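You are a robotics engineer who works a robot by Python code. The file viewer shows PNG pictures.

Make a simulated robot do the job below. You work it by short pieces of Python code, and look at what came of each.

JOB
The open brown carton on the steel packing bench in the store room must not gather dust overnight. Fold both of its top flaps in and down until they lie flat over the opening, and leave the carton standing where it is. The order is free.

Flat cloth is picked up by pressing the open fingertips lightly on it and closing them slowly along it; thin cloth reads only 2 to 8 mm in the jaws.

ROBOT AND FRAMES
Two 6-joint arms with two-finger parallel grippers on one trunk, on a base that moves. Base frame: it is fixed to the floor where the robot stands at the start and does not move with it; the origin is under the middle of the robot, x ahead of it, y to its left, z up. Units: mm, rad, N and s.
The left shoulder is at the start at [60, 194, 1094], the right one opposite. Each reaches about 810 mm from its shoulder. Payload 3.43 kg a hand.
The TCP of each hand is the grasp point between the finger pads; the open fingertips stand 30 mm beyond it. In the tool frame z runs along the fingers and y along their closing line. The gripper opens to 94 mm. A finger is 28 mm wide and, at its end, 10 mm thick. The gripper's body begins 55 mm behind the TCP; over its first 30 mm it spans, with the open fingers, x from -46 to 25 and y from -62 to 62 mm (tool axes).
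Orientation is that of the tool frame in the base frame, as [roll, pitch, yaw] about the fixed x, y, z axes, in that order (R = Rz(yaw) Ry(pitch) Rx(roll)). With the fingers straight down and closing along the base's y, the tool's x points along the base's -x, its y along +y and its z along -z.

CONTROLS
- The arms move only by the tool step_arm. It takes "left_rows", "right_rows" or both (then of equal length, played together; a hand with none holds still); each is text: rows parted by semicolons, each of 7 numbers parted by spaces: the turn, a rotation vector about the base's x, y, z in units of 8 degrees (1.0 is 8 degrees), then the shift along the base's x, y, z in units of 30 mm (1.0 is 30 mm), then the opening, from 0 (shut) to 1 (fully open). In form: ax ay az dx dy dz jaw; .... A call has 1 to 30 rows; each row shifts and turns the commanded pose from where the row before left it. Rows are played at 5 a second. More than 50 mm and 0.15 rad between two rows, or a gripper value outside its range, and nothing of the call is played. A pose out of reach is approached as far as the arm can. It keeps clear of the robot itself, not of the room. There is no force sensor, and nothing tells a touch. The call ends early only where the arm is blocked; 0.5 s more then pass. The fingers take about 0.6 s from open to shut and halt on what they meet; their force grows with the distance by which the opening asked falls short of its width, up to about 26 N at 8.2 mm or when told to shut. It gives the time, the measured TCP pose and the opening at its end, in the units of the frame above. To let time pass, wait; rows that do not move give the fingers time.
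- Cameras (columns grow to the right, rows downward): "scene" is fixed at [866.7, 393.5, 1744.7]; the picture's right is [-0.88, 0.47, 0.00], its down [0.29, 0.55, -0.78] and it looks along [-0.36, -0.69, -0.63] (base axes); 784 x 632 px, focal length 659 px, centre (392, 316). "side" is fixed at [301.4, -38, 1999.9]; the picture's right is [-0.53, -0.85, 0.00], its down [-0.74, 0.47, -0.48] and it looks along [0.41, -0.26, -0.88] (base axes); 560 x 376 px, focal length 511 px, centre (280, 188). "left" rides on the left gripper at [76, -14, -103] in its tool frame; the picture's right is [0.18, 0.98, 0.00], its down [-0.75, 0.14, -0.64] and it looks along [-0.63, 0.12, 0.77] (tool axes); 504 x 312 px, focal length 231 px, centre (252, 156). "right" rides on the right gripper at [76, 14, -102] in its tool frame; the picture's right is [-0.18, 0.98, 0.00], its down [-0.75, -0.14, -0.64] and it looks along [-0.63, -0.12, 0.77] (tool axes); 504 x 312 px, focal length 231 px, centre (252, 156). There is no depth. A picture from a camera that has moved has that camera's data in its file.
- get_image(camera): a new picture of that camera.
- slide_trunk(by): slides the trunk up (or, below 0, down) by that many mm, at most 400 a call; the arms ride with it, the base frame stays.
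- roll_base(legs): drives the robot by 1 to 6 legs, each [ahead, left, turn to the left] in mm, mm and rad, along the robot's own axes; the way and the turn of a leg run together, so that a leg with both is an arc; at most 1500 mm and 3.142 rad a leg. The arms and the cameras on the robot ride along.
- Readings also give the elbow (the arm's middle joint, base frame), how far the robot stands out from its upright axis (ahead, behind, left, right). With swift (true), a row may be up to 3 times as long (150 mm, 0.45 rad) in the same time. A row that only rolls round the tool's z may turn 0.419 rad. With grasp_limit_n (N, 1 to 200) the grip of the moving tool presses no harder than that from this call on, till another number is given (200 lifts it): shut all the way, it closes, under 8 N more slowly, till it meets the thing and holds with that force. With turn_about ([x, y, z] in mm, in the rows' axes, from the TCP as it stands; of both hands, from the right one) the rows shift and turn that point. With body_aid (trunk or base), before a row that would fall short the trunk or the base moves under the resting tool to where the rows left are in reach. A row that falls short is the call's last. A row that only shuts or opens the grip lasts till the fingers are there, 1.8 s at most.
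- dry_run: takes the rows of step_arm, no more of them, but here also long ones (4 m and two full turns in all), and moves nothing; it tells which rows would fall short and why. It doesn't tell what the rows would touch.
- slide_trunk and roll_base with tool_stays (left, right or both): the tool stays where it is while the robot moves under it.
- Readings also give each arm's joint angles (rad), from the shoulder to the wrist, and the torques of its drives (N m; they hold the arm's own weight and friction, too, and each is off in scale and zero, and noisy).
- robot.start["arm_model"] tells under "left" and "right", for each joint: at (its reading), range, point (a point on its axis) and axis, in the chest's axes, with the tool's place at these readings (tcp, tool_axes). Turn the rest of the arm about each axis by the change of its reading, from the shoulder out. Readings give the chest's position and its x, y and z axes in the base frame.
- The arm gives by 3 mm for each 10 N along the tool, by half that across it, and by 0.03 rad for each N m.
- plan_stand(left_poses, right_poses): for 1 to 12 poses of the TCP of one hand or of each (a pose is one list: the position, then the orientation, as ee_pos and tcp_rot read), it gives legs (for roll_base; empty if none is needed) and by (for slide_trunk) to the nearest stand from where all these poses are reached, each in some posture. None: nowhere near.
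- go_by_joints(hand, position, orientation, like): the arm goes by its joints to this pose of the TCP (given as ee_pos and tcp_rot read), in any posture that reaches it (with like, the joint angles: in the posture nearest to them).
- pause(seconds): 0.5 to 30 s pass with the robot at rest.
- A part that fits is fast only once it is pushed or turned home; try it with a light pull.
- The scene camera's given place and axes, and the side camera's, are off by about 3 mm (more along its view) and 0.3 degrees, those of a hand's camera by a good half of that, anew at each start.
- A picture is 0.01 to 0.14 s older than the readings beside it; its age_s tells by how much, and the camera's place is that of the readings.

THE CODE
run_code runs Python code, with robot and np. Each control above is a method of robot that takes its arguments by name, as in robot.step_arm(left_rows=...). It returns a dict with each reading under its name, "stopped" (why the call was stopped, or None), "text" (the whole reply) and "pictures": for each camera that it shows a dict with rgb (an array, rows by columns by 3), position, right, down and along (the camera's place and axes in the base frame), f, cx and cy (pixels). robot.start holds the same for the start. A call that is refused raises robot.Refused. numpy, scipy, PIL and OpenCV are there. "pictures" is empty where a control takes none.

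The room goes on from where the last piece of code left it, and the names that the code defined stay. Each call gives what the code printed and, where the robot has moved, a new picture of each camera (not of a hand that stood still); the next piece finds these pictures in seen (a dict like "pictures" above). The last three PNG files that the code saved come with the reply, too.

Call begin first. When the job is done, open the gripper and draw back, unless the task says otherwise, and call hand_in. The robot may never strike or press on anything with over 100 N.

Request:
begin()

```text
The code runs in /workdir/runs/start0.
time: 0.0
left_ee_pos: [289.2, 21.6, 1352.5]
left_tcp_rot: [-3.139, 0.003, -3.141]
left_finger_gap: 94.1
left_joint angles: [-0.949, 0.279, 0.0, 1.129, -0.222, 2.011, 0.883]
left_joint torques: [-1.76, -5.48, -0.44, -4.69, 0.03, 0.06, 0.05]
left_elbow: [132.4, 202.4, 1408.4]
right_ee_pos: [309.4, -282.4, 1330.6]
right_tcp_rot: [3.141, 0.0, -3.141]
right_finger_gap: 93.8
right_joint angles: [-0.267, -0.098, 0.0, 1.34, -0.367, 1.97, 0.134]
right_joint torques: [-2.21, -4.2, 0.2, -5.35, -0.02, -0.02, 0.08]
right_elbow: [63.2, -302.2, 1396.0]
trunk travel left (down, up): [-523.0, 67.0]
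robot x, y, heading: [-1.0, -1.7, -0.002]
stands out: [355.0, 306.0, 354.0, 369.0]
chest position: [-0.3, -0.6, 1094.8]
chest axes: [[1.0, 0.0, -0.0001], [0.0, 1.0, 0.0], [0.0001, 0.0, 1.0]]
at 0 s; pictures: scene, right, left, side
```

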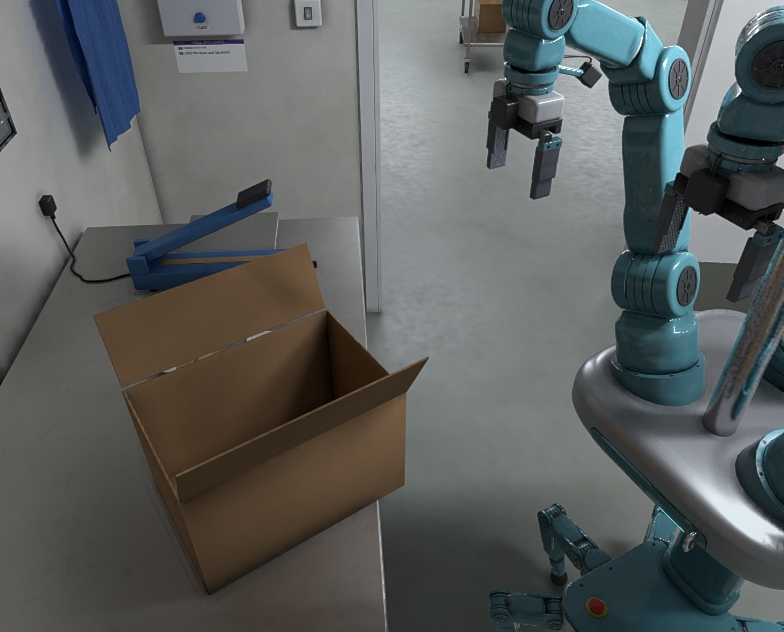

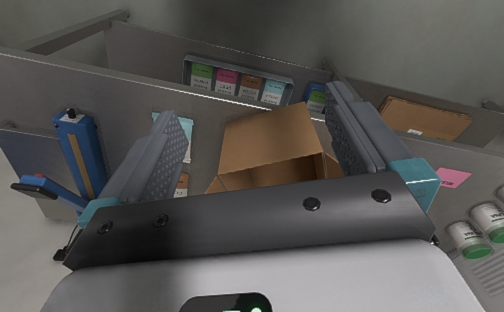

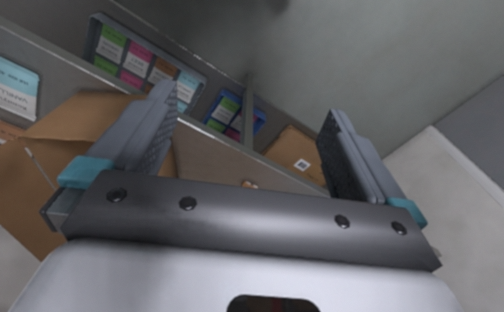

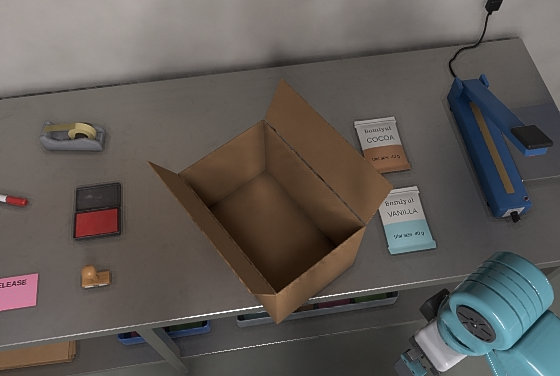

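```python
from PIL import Image
import pickle
print(robot.start.keys())
P=robot.start['pictures']
for k,v in P.items():
    print(k,{a:b for a,b in v.items() if a!='rgb'})
    Image.fromarray(v['rgb']).save(f'/tmp/s0_{k}.png')
print(robot.start['arm_model'])
def crop(pic,box,s,name):
    im=Image.fromarray(pic['rgb']).crop(box); im=im.resize((im.width*s,im.height*s),Image.BICUBIC); im.save(name)
crop(P['scene'],(70,220,450,620),3,'a.png')
crop(P['side'],(130,60,430,340),4,'b.png')
```

```text
dict_keys(['stopped', 'text', 'time', 'left_ee_pos', 'left_tcp_rot', 'left_finger_gap', 'left_joint angles', 'left_joint torques', 'left_elbow', 'right_ee_pos', 'right_tcp_rot', 'right_finger_gap', 'right_joint angles', 'right_joint torques', 'right_elbow', 'trunk travel left (down, up)', 'robot x, y, heading', 'stands out', 'chest position', 'chest axes', 'pictures', 'arm_model'])
scene {'position': array([ 866.7,  393.5, 1744.7]), 'right': array([-0.8839,  0.4676,  0.    ]), 'down': array([ 0.2925,  0.5528, -0.7803]), 'along': array([-0.3649, -0.6897, -0.6254]), 'f': 658.9, 'cx': 392.0, 'cy': 316.0, 'age_s': 0.049}
right {'position': array([ 231.5, -269.4, 1432.2]), 'right': array([1.832e-01, 9.831e-01, 5.000e-04]), 'down': array([ 0.7545, -0.1409,  0.641 ]), 'along': array([ 0.6302, -0.1171, -0.7676]), 'f': 231.2, 'cx': 252.0, 'cy': 156.0, 'age_s': 0.03}
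left {'position': array([ 212.4,    9.3, 1457. ]), 'right': array([-0.1847,  0.9828, -0.0043]), 'down': array([0.752 , 0.1442, 0.6432]), 'along': array([ 0.6327,  0.1156, -0.7657]), 'f': 231.2, 'cx': 252.0, 'cy': 156.0, 'age_s': 0.024}
side {'position': array([ 301.4,  -38. , 1999.9]), 'right': array([-0.5336, -0.8457,  0.    ]), 'down': array([-0.7418,  0.4681, -0.4802]), 'along': array([ 0.4061, -0.2563, -0.8772]), 'f': 511.3, 'cx': 280.0, 'cy': 188.0, 'age_s': 0.079}
{'left': {'at': [-0.94981, 0.27855, 0.0, 1.1287, -0.22166, 2.00992, 0.88366], 'range': [[-2.25147, 2.25147], [-1.46608, 2.05949], [0.0, 0.0], [0.03491, 2.56563], [-2.86234, 2.86234], [-2.00713, 2.00713], [-3.00197, 3.00197]], 'point': [[59.9, 140.8, -146.8], [59.9, 194.3, 0.0], [75.2, 205.8, 93.7], [130.4, 203.4, 312.5], [178.8, 156.8, 381.9], [288.7, 23.2, 463.9], [288.8, 23.0, 393.9]], 'axis': [[-0.0001, 0.3429, 0.9394], [0.8133, 0.5466, -0.1994], [0.0, 0.0, 0.0], [0.8133, 0.5466, -0.1994], [-0.5741, 0.6979, -0.4282], [0.7726, 0.6349, -0.0008], [-0.0015, 0.0031, 1.0]], 'slides': [False, False, False, False, False, False, False], 'tcp': [289.0, 22.6, 258.9], 'tool_axes': [[-1.0, -0.0007, -0.0015], [-0.0007, 1.0, -0.0031], [0.0015, -0.0031, -1.0]]}, 'right': {'at': [-0.26756, -0.09826, 0.0, 1.33989, -0.36704, 1.97083, 0.13526], 'range': [[-2.25147, 2.25147], [-1.46608, 2.05949], [0.0, 0.0], [0.03491, 2.56563], [-2.86234, 2.86234], [-2.00713, 2.00713], [-3.00197, 3.00197]], 'point': [[59.9, -140.8, -146.8], [59.9, -194.4, 0.0], [50.9, -229.4, 88.5], [63.3, -303.5, 301.4], [134.6, -306.4, 366.5], [309.2, -282.7, 441.1], [309.2, -282.7, 371.1]], 'axis': [[0.0001, 0.3429, -0.9394], [-0.2643, 0.9059, 0.3307], [0.0, 0.0, 0.0], [-0.2643, 0.9059, 0.3307], [0.9126, 0.1241, 0.3895], [-0.1348, 0.9909, 0.0002], [0.0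, 0.0002, -1.0]], 'slides': [False, False, False, False, False, False, False], 'tcp': [309.2, -282.6, 236.1], 'tool_axes': [[-1.0, 0.0, 0.0], [0.0, 1.0, 0.0002], [0.0, 0.0002, -1.0]]}}
at 0 s; pictures: s0_side.png, a.png, b.png
```

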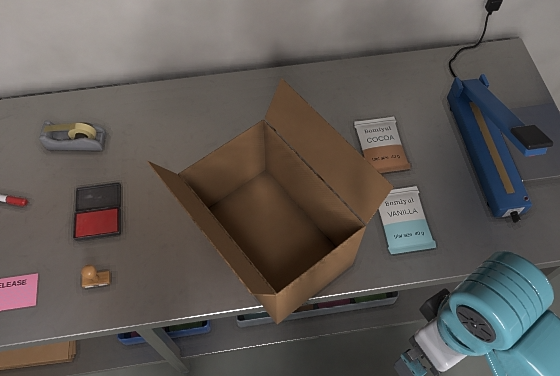

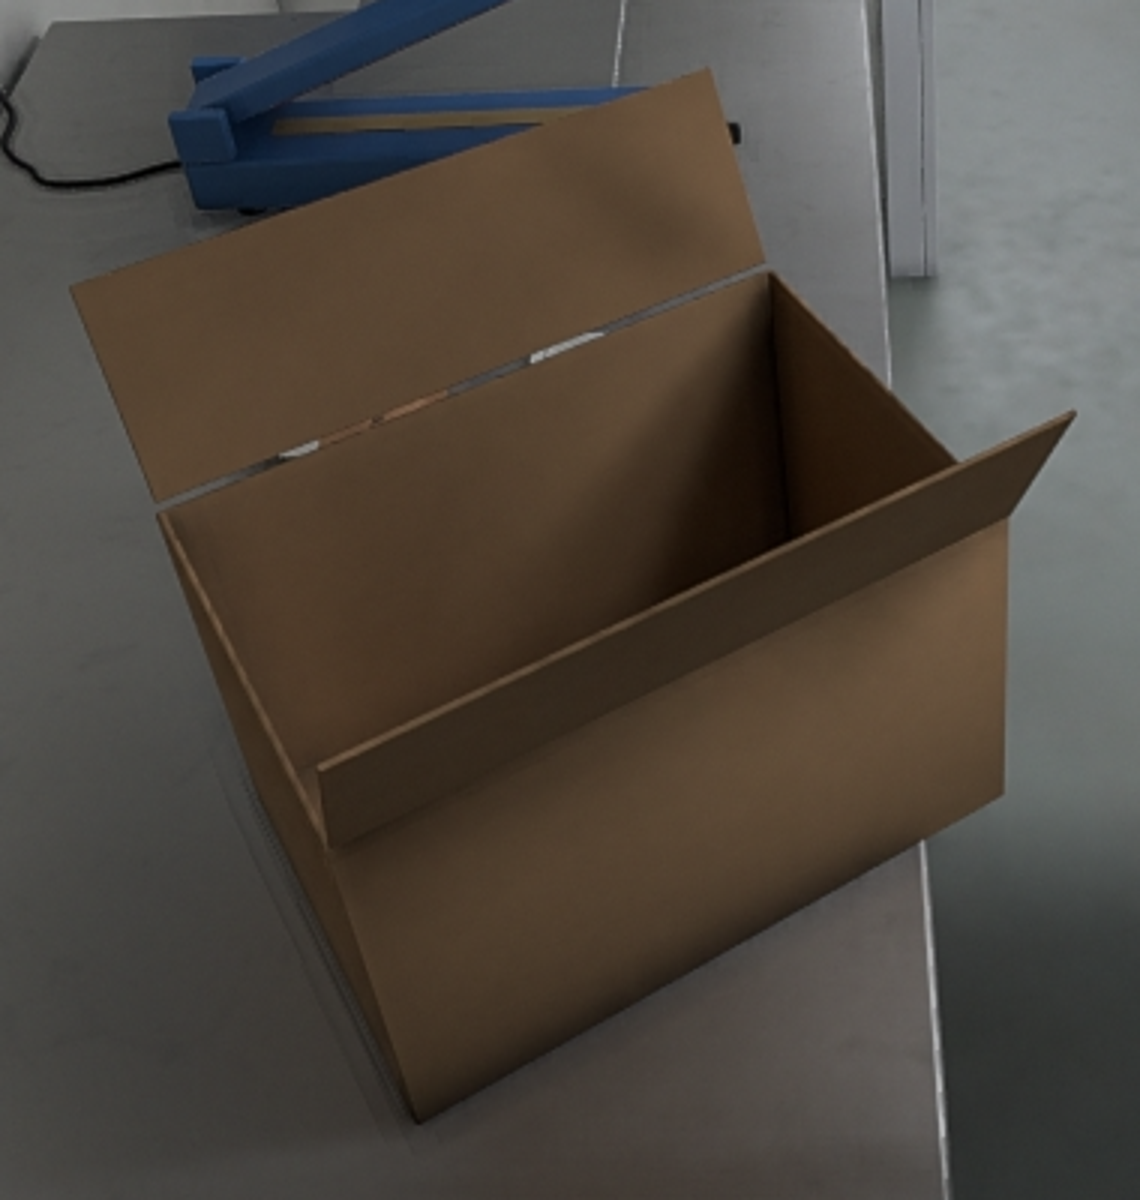

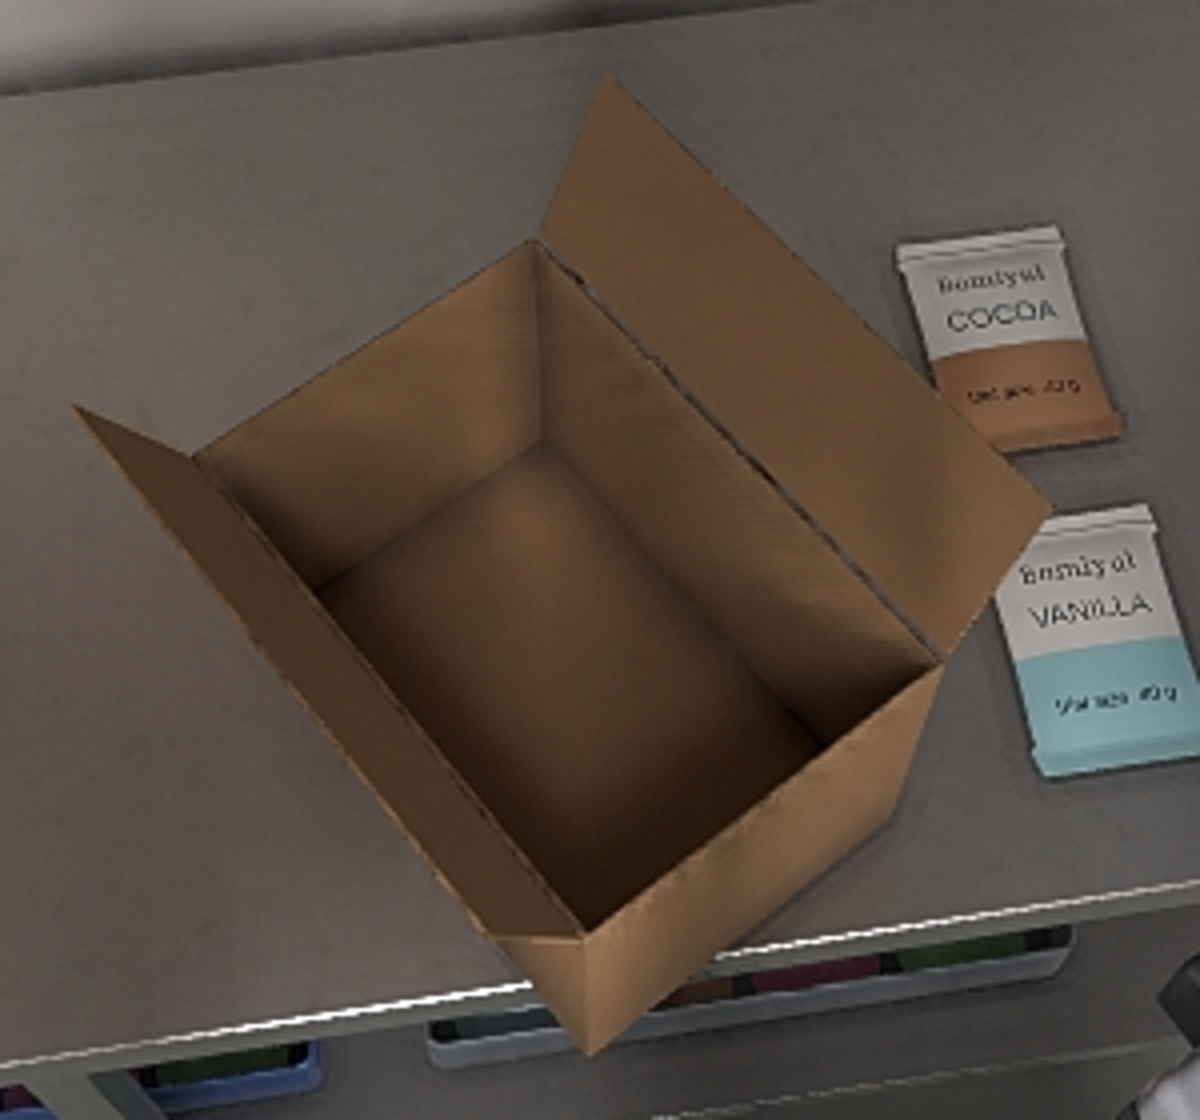

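```python
def ray(pic,u,v):
    d=np.array(pic['along'])+np.array(pic['right'])*(u-pic['cx'])/pic['f']+np.array(pic['down'])*(v-pic['cy'])/pic['f']
    return np.array(pic['position'],float),d/np.linalg.norm(d)
def tri(*obs):
    A=np.zeros((3,3));b=np.zeros(3);rs=[ray(*o) for o in obs]
    for o,d in rs:
        M=np.eye(3)-np.outer(d,d);A+=M;b+=M@o
    p=np.linalg.solve(A,b)
    return p,max(np.linalg.norm(np.cross(p-o,d)) for o,d in rs)
def proj(pic,p):
    q=np.array(p,float)-pic['position']
    z=q@pic['along']
    return np.array([pic['cx']+pic['f']*(q@pic['right'])/z,pic['cy']+pic['f']*(q@pic['down'])/z])
def onz(pic,u,v,z):
    o,d=ray(pic,u,v);return o+d*(z-o[2])/d[2]
sc=lambda x,y:(P['scene'],70+x/3,220+y/3)
sd=lambda x,y:(P['side'],130+x/4,60+y/4)
pts={'Rtip_far':((72,288),(609,73)),'Rtip_near':((709,68),(1053,508)),'Rh_far':((160,513),(533,240)),'Rh_near':((771,272),(941,660)),
'Ltip_far':((321,767),(74,403)),'Ltip_near':((1074,411),(488,934)),'Lh_far':((331,850),(194,459)),'Lh_near':((1008,518),(587,936)),'Lb_near':((1003,794),(590,1056))}
G={}
for k,(a,b) in pts.items():
    p,e=tri(sc(*a),sd(*b));G[k]=p;print(k,p.round(1),round(e,1))
print(onz(*sc(419,1122),G['Lb_near'][2]))
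print(onz(*sd(890,822),G['Lb_near'][2]))
for u,v in [(0,325+5),(560,265),(522,38),(0,98)]: print(onz(P['side'],u,v,G['Lb_near'][2]))
for u,v in [(379,500),(386,631),(359,217),(87,228)]: print(onz(P['scene'],u,v,G['Lb_near'][2]))
```

```text
Rtip_far [ 898.  -420.  1179.9] 0.2
Rtip_near [ 571.7 -453.  1182.8] 0.6
Rh_far [ 893.2 -367.7 1079.1] 0.5
Rh_near [ 566.3 -403.8 1079.2] 1.4
Ltip_far [ 863.1  -99.2 1178.6] 0.4
Ltip_near [ 537.4 -132.6 1182.3] 0.6
Lh_far [ 868.6 -145.3 1076.4] 0.2
Lh_near [ 541.7 -182.  1077. ] 1.8
Lb_near [ 540.  -182.   864.8] 0.3
[ 869.56314125 -146.47880965  864.84179788]
[ 561.86988628 -402.7346941   864.84179788]
[854.34482184 340.32290961 864.84179788]
[ 304.00059963 -813.73654488  864.84179788]
[  873.56165192 -1261.81164177   864.84179788]
[1488.30968739  140.17499907  864.84179788]
[ 589.39936203 -174.6607207   864.84179788]
[675.45808019  14.84990047 864.84179788]
[ 235.44510742 -985.04971467  864.84179788]
[  875.45449657 -1260.88340439   864.84179788]
at 0 s; pictures: none, as the robot has not moved
```

```python
from scipy.spatial.transform import Rotation as Rot
S=dict(robot.start)
def upd(r):
    global S
    S=r
    if r.get('stopped'): print('STOPPED',r['stopped'])
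    return r
def pose(h): return np.array(S[h+'_ee_pos'],float),Rot.from_euler('xyz',S[h+'_tcp_rot'])
def rows(h,wps,jaw,step=30,astep=0.1,start=None):
    p,R=start or pose(h);out=[]
    for q,Q in wps:
        q=np.array(q,float);Q=R if Q is None else Q
        rv=(Q*R.inv()).as_rotvec();d=q-p
        n=max(1,int(np.ceil(max(np.linalg.norm(d)/step,np.linalg.norm(rv)/astep))))
        for i in range(n): out.append(list(rv/n/np.radians(8))+list(d/n/30)+[jaw])
        p,R=q,Q
    return out
def txt(rs): return '; '.join(' '.join(f'{x:.4f}' for x in r) for r in rs)
def go(h,wps,jaw,step=30,astep=0.1,**kw):
    rs=rows(h,wps,jaw,step,astep)
    for i in range(0,len(rs),30):
        r=upd(robot.step_arm(**{h+'_rows':txt(rs[i:i+30])},**kw))
        if r.get('stopped'): break
    print(h,S[h+'_ee_pos'],S[h+'_tcp_rot'],S[h+'_finger_gap'],'err',(np.array(S[h+'_ee_pos'])-wps[-1][0]).round(1),'t',S['time'])
    return r
upd(robot.slide_trunk(by=60))
go('left',[(pose('left')[0]+[-30,190,-30],None)],1)
r=upd(robot.roll_base(legs=[[160,-30,0]]))
print(r['text'])
```

```text
left [256.5, 215.1, 1384.3] [-3.137, 0.003, -3.141] 94.1 err [-2.5  1.7  1.8] t 3.2
time: 6.5
left_ee_pos: [409.9, 182.8, 1386.0]
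left_tcp_rot: [-3.141, 0.005, -3.139]
left_finger_gap: 94.1
left_joint angles: [-0.583, -0.208, 0.0, 1.553, -0.314, 1.974, 0.485]
left_joint torques: [-0.8, 0.15, -0.35, -4.54, -0.14, 0.04, 0.09]
left_elbow: [189.3, 291.1, 1446.3]
right_ee_pos: [463.2, -313.6, 1390.7]
right_tcp_rot: [3.139, 0.001, -3.14]
right_finger_gap: 93.8
right_joint angles: [-0.267, -0.098, 0.0, 1.339, -0.368, 1.97, 0.136]
right_joint torques: [-1.83, -3.44, 0.36, -5.1, 0.06, -0.15, 0.03]
right_elbow: [219.5, -333.6, 1454.0]
trunk travel left (down, up): [-583.0, 7.0]
robot x, y, heading: [158.7, -27.3, 0.002]
stands out: [352.0, 313.0, 393.0, 372.0]
chest position: [154.2, -32.8, 1154.4]
chest axes: [[1.0, 0.0013, 0.0024], [-0.0013, 1.0, 0.0019], [-0.0024, -0.0019, 1.0]]
at 7 s; pictures: scene, right, left, side
```

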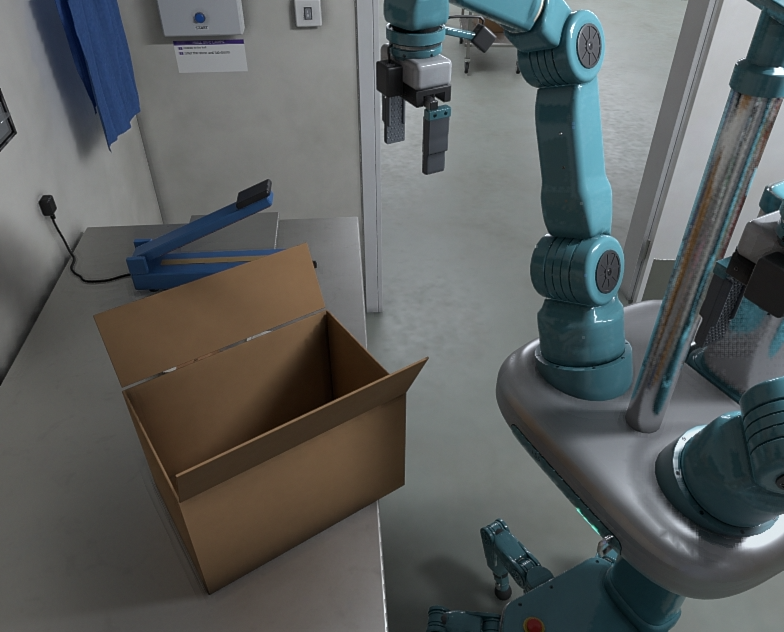

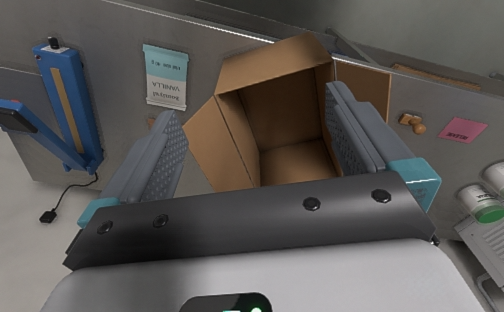

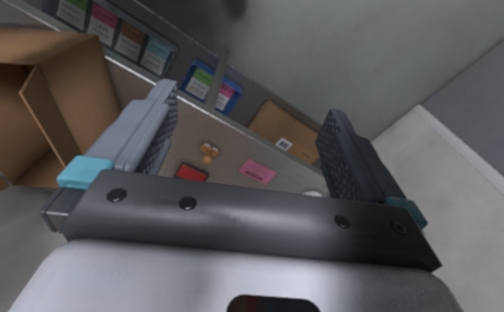

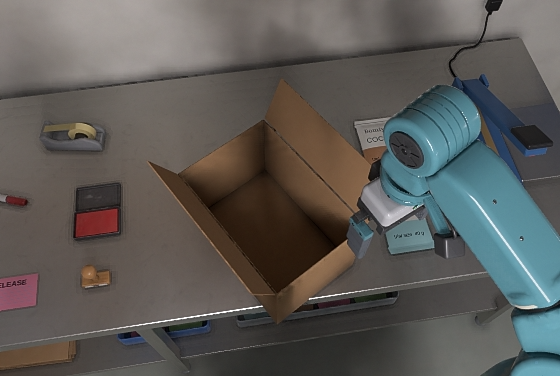

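```python
O=np.array([717.5,-274.7,1078.]);u=np.array([0.9938,0.1108,0]);u/=np.linalg.norm(u);ez=np.array([0,0,1.]);v=np.cross(ez,u)
def Rt(t):
    z=np.sin(np.radians(t))*u-np.cos(np.radians(t))*ez;y=v;x=np.cross(y,z)
    return Rot.from_matrix(np.c_[x,y,z])
def W(side,s,h,a=-10,t=20):
    # leading lower corner of shut fingers at inward distance s, height h over hinge; side=+1 left flap, -1 right flap
    R=Rt(t);M=R.as_matrix()
    C=O+a*u+side*(112-s)*v+h*ez
    return C+side*10*v-14*M[:,0]-30*M[:,2],R
def arc(side,angs,r=90,**k): return [W(side,r*np.cos(np.radians(a)),r*np.sin(np.radians(a)),**k) for a in angs]
for side in (1,-1):
    wps=[W(side,-70,170),W(side,-70,82),W(side,0,90)]+arc(side,[60,30,0])
    d=robot.dry_run(right_rows=txt(rows('right',wps,0,step=1000,astep=3)));print(d['text'])
```

```text
every row is in reach
every row is in reach
at 7 s; pictures: scene, side
```

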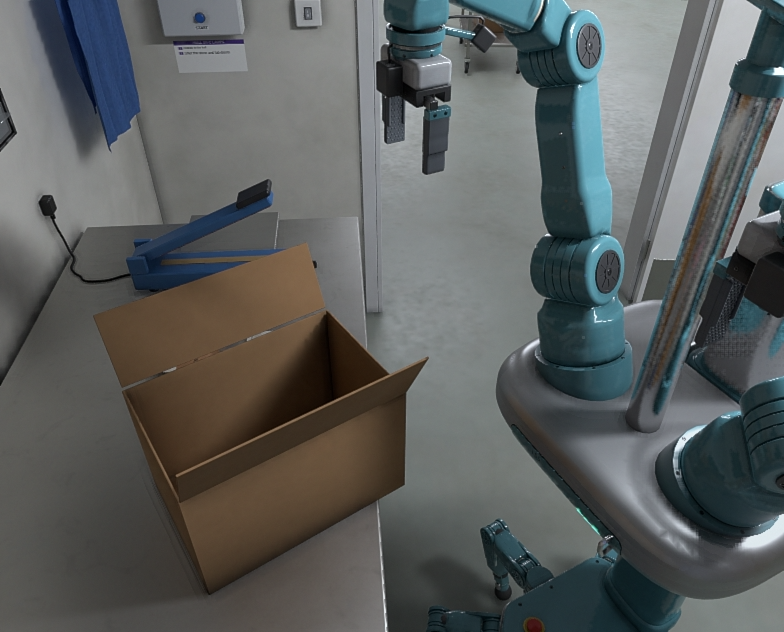

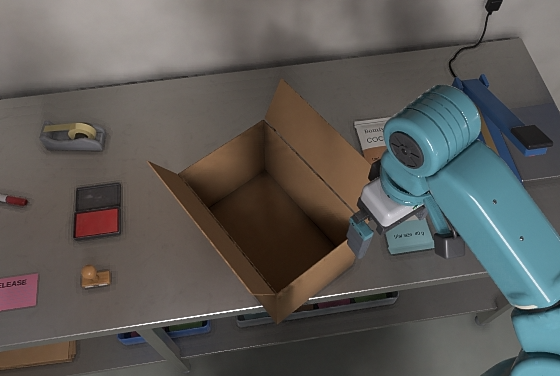

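```python
go('right',[W(1,-72,190)],0)
go('right',[W(1,-72,82)],0,step=15)
def overlay(pic,name,thL=None,thR=None,box=None,s=2):
    from PIL import ImageDraw
    im=Image.fromarray(pic['rgb']);box=box or (0,0,im.width,im.height)
    im=im.crop(box);im=im.resize((im.width*s,im.height*s),Image.BICUBIC);d=ImageDraw.Draw(im)
    f=lambda p:tuple((proj(pic,p)-box[:2])*s)
    for k in ['Rh_far','Rh_near','Lh_far','Lh_near','Lb_near']:
        x,y=f(G[k]);d.ellipse((x-3,y-3,x+3,y+3),outline='lime')
    x,y=f([869.6,-146.5,864.8]);d.ellipse((x-3,y-3,x+3,y+3),outline='lime')
    im.save(name)
overlay(robot.get_image(camera='scene')['pictures']['scene'],'a.png',box=(70,180,450,620))
```

```text
right [692.0, -79.8, 1300.7] [-3.136, 0.348, -3.029] 0.0 err [ 3.1  2.9 -0.3] t 9.6
right [689.7, -84.8, 1192.0] [3.14, 0.355, -3.03] 0.0 err [ 0.8 -2.1 -1. ] t 11.6
at 12 s; pictures: scene, right, left, side, a.png
```

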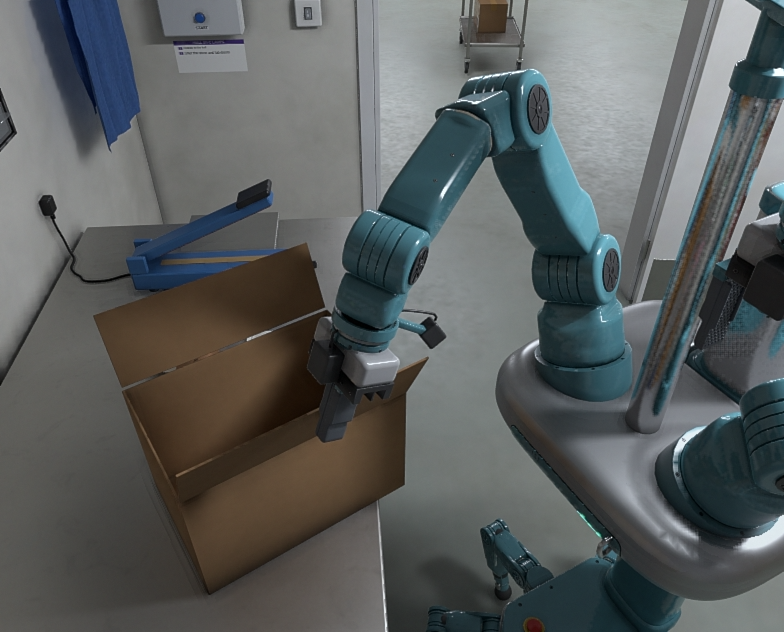

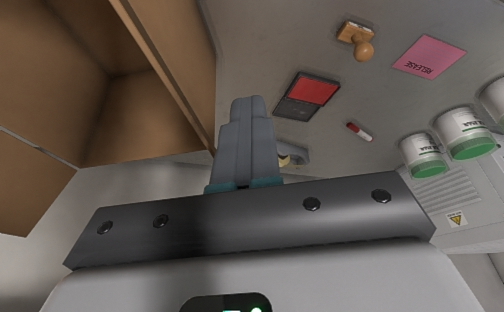

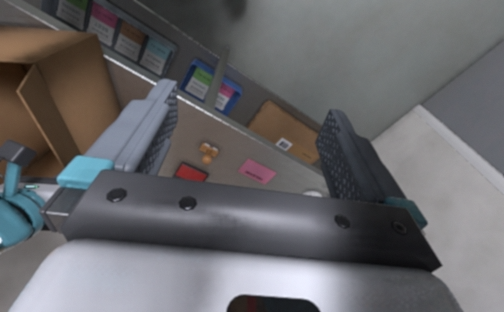

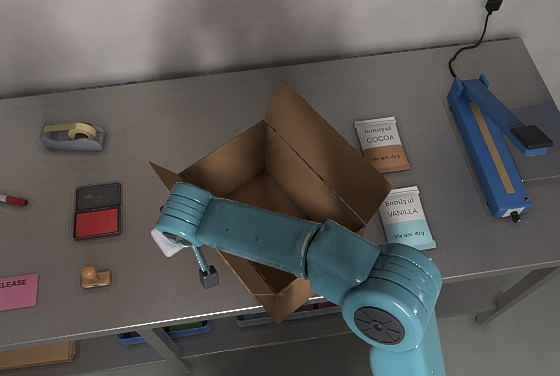

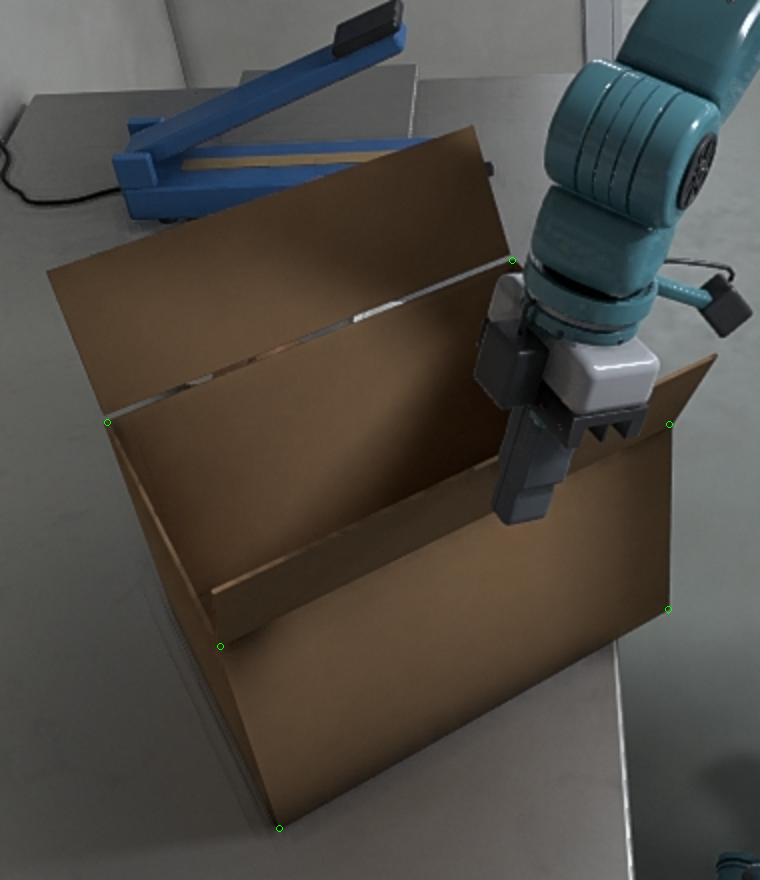

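```python
go('right',[W(1,-55,86),W(1,-40,88),W(1,-20,93)],0,step=5)
overlay(robot.get_image(camera='scene')['pictures']['scene'],'a.png',box=(70,180,450,620))
```

```text
right [693.8, -133.4, 1205.3] [3.134, 0.347, -3.033] 0.0 err [-0.9  1.   1.3] t 14.5
at 14 s; pictures: scene, right, side, a.png
```

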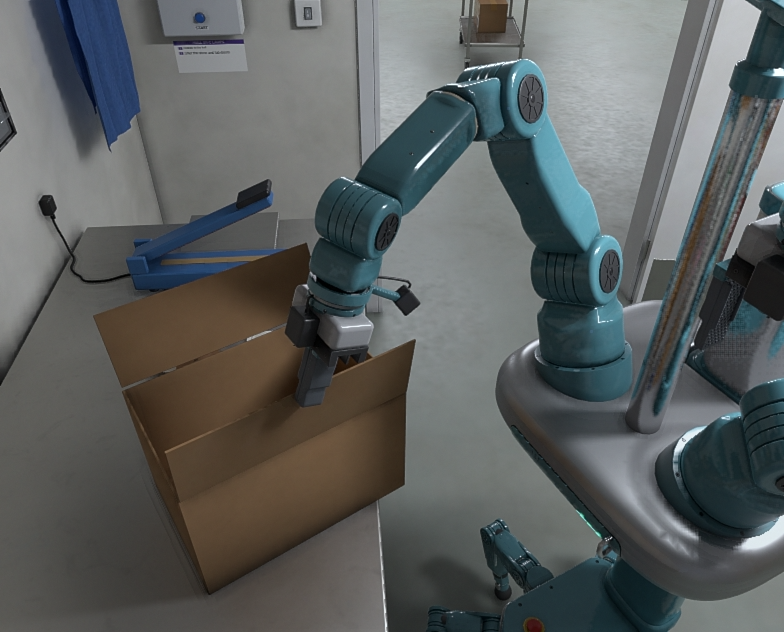

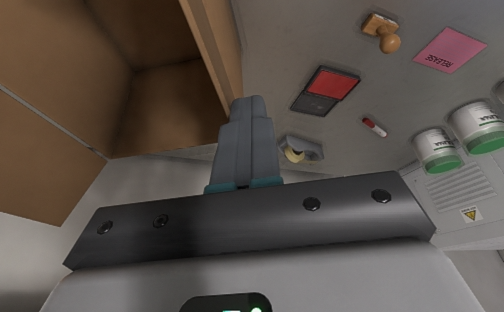

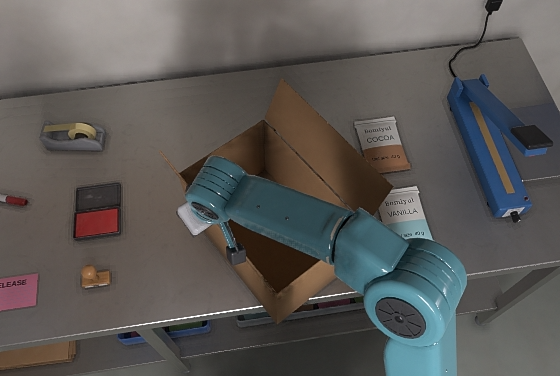

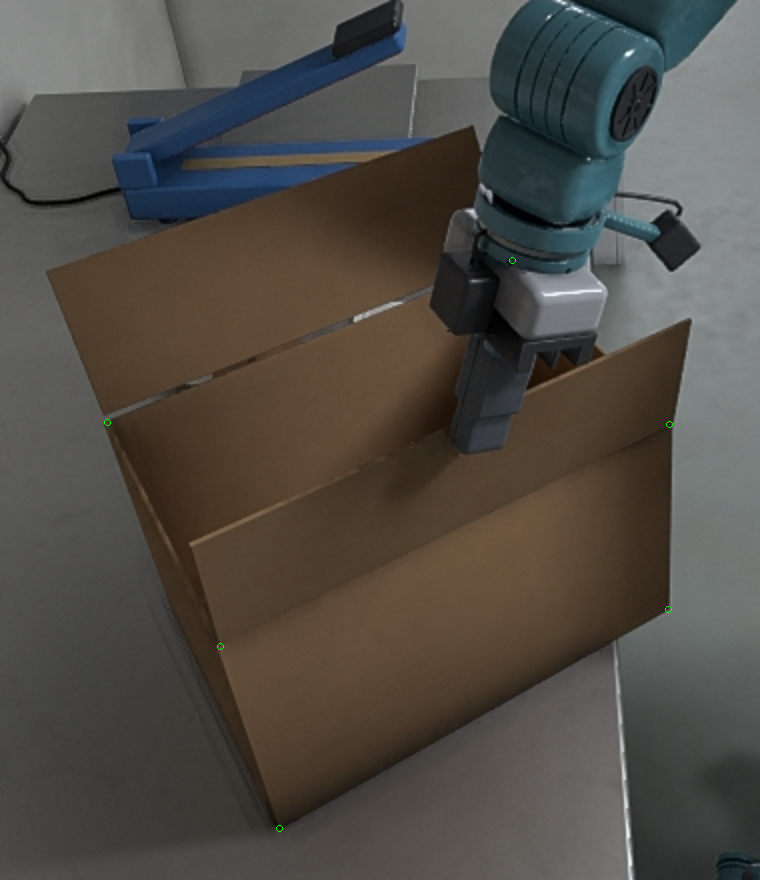

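```python
go('right',[W(1,0,94)]+arc(1,[83,76,69,62,55],r=94),0,step=6)
overlay(robot.get_image(camera='scene')['pictures']['scene'],'a.png',box=(70,180,450,620))
```

```text
right [702.8, -207.8, 1187.7] [-3.136, 0.345, -3.027] 0.0 err [-0.1  0.  -0.3] t 17.6
at 18 s; pictures: scene, right, side, a.png
```

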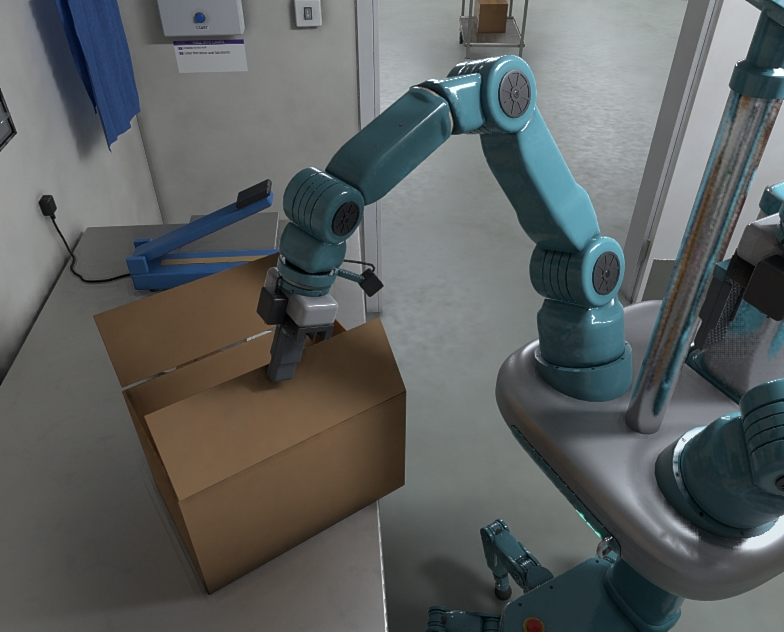

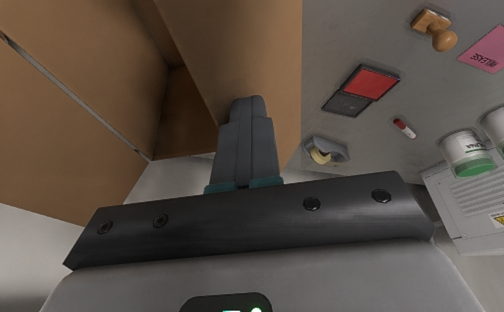

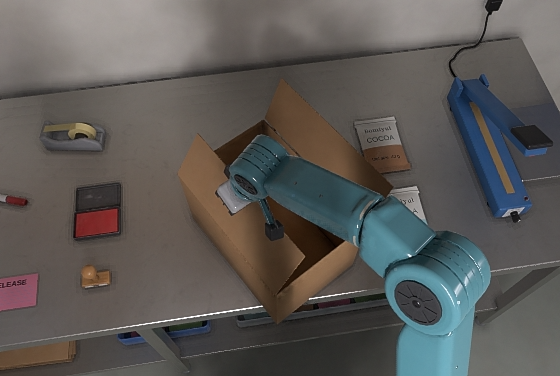

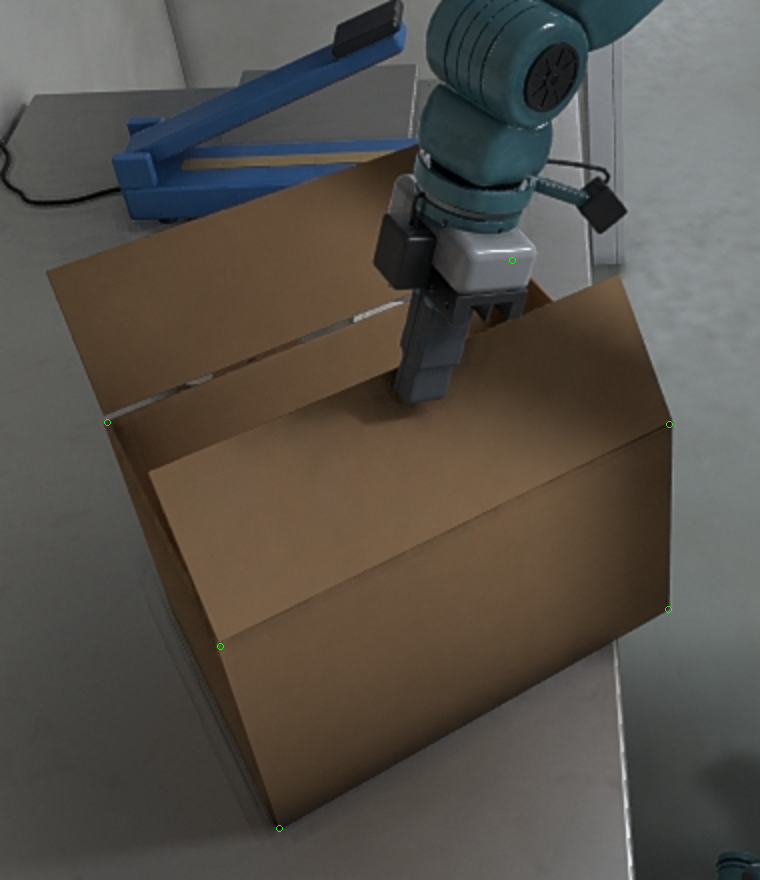

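```python
go('right',arc(1,[48,41,34,27,20,13,5],r=94),0,step=6)
def flapang(pic,side,end,px):
    # best angle of flap whose tip corner is seen at px
    H=G[('L' if side>0 else 'R')+'h_'+end];best=[]
    for th in np.arange(-40,130,0.25):
        for L in np.arange(108,118,1.):
            p=H-side*v*L*np.cos(np.radians(th))+ez*L*np.sin(np.radians(th))
            best.append((np.linalg.norm(proj(pic,p)-px),th,L))
    return min(best)
overlay(robot.get_image(camera='scene')['pictures']['scene'],'a.png',box=(70,220,450,620),s=3)
```

```text
right [706.5, -246.4, 1118.8] [-3.136, 0.345, -3.027] 0.0 err [-0.8  0.9 -0.4] t 21.1
at 21 s; pictures: scene, right, side, a.png
```

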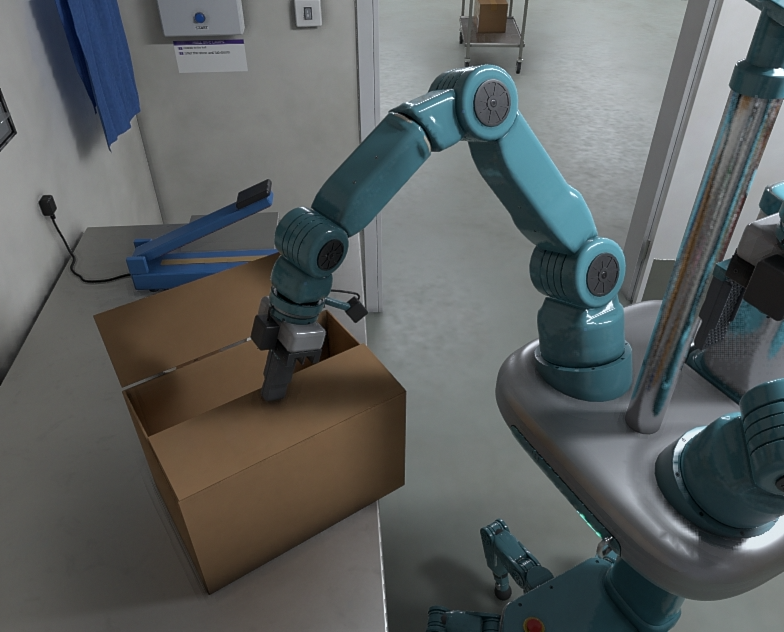

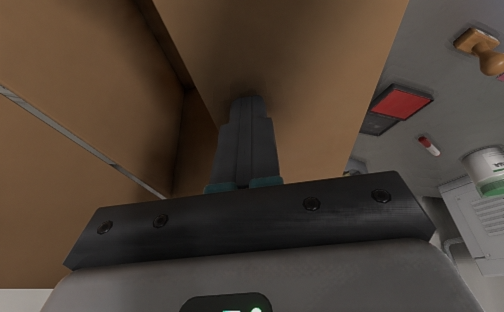

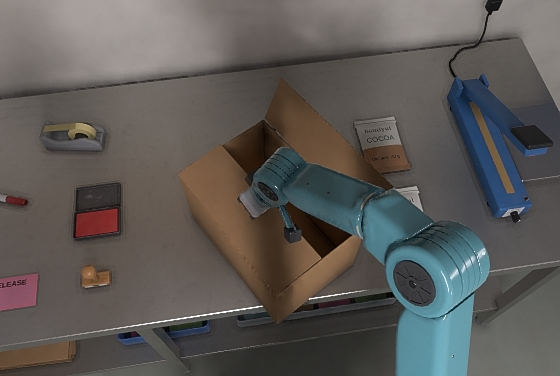

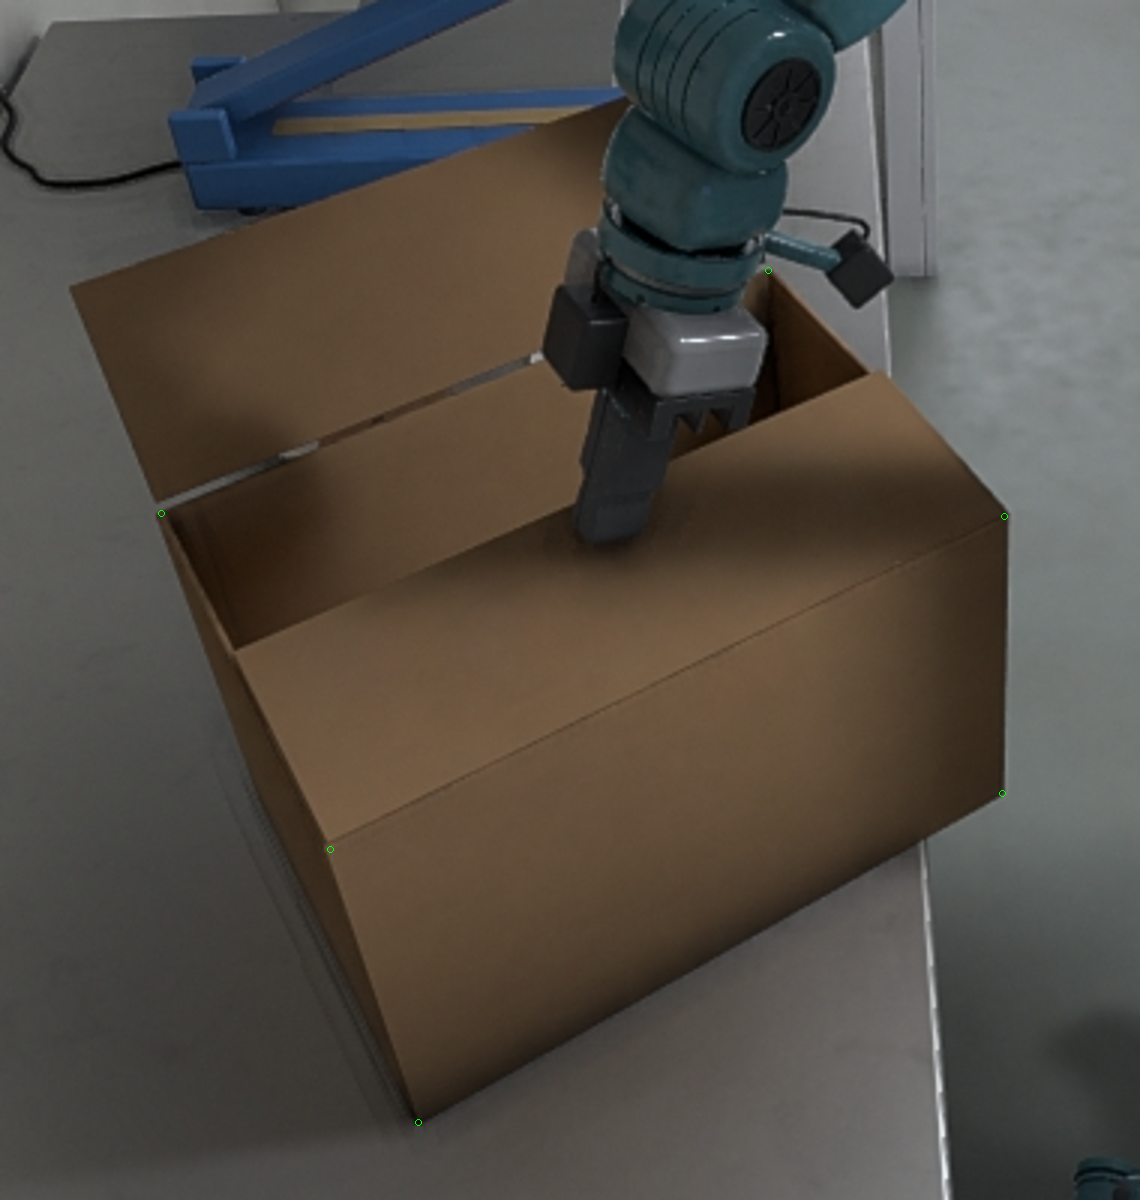

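```python
print(tri(sc(236,652),(P['side'],220,145)), tri(sc(885,371),(P['side'],322,257)))
print(flapang(P['scene'],1,'far',np.array(sc(236,652)[1:])),flapang(P['scene'],1,'near',np.array(sc(885,371)[1:])))
print(S['right_joint torques'])
go('right',[W(1,94,3)],0,step=2)
print(S['right_joint torques'])
overlay(robot.get_image(camera='scene')['pictures']['scene'],'a.png',box=(70,220,450,620),s=3)
go('right',[W(1,90,25),W(1,70,70)],0,step=8)
overlay(robot.get_image(camera='scene')['pictures']['scene'],'b.png',box=(70,220,450,620),s=3)
```

```text
(array([ 879.16050312, -251.95331147, 1091.03020885]), np.float64(0.9326452948779484)) (array([ 553.07328305, -290.10086142, 1090.39294113]), np.float64(1.8975263948144594))
(np.float64(0.537542236397901), np.float64(8.75), np.float64(108.0)) (np.float64(0.9186770758428193), np.float64(7.25), np.float64(108.0))
[-4.61, -12.88, 0.4, -6.07, -0.12, -0.49, 0.05]
right [708.2, -248.1, 1113.6] [3.138, 0.353, -3.032] 0.0 err [ 0.9 -0.4 -0.4] t 22.0
[-4.51, -12.6, 0.31, -6.21, -0.17, -0.51, 0.11]
right [703.4, -224.0, 1181.1] [3.138, 0.353, -3.032] 0.0 err [-1.3 -0.2  0.1] t 24.4
at 24 s; pictures: scene, right, side, a.png, b.png
```

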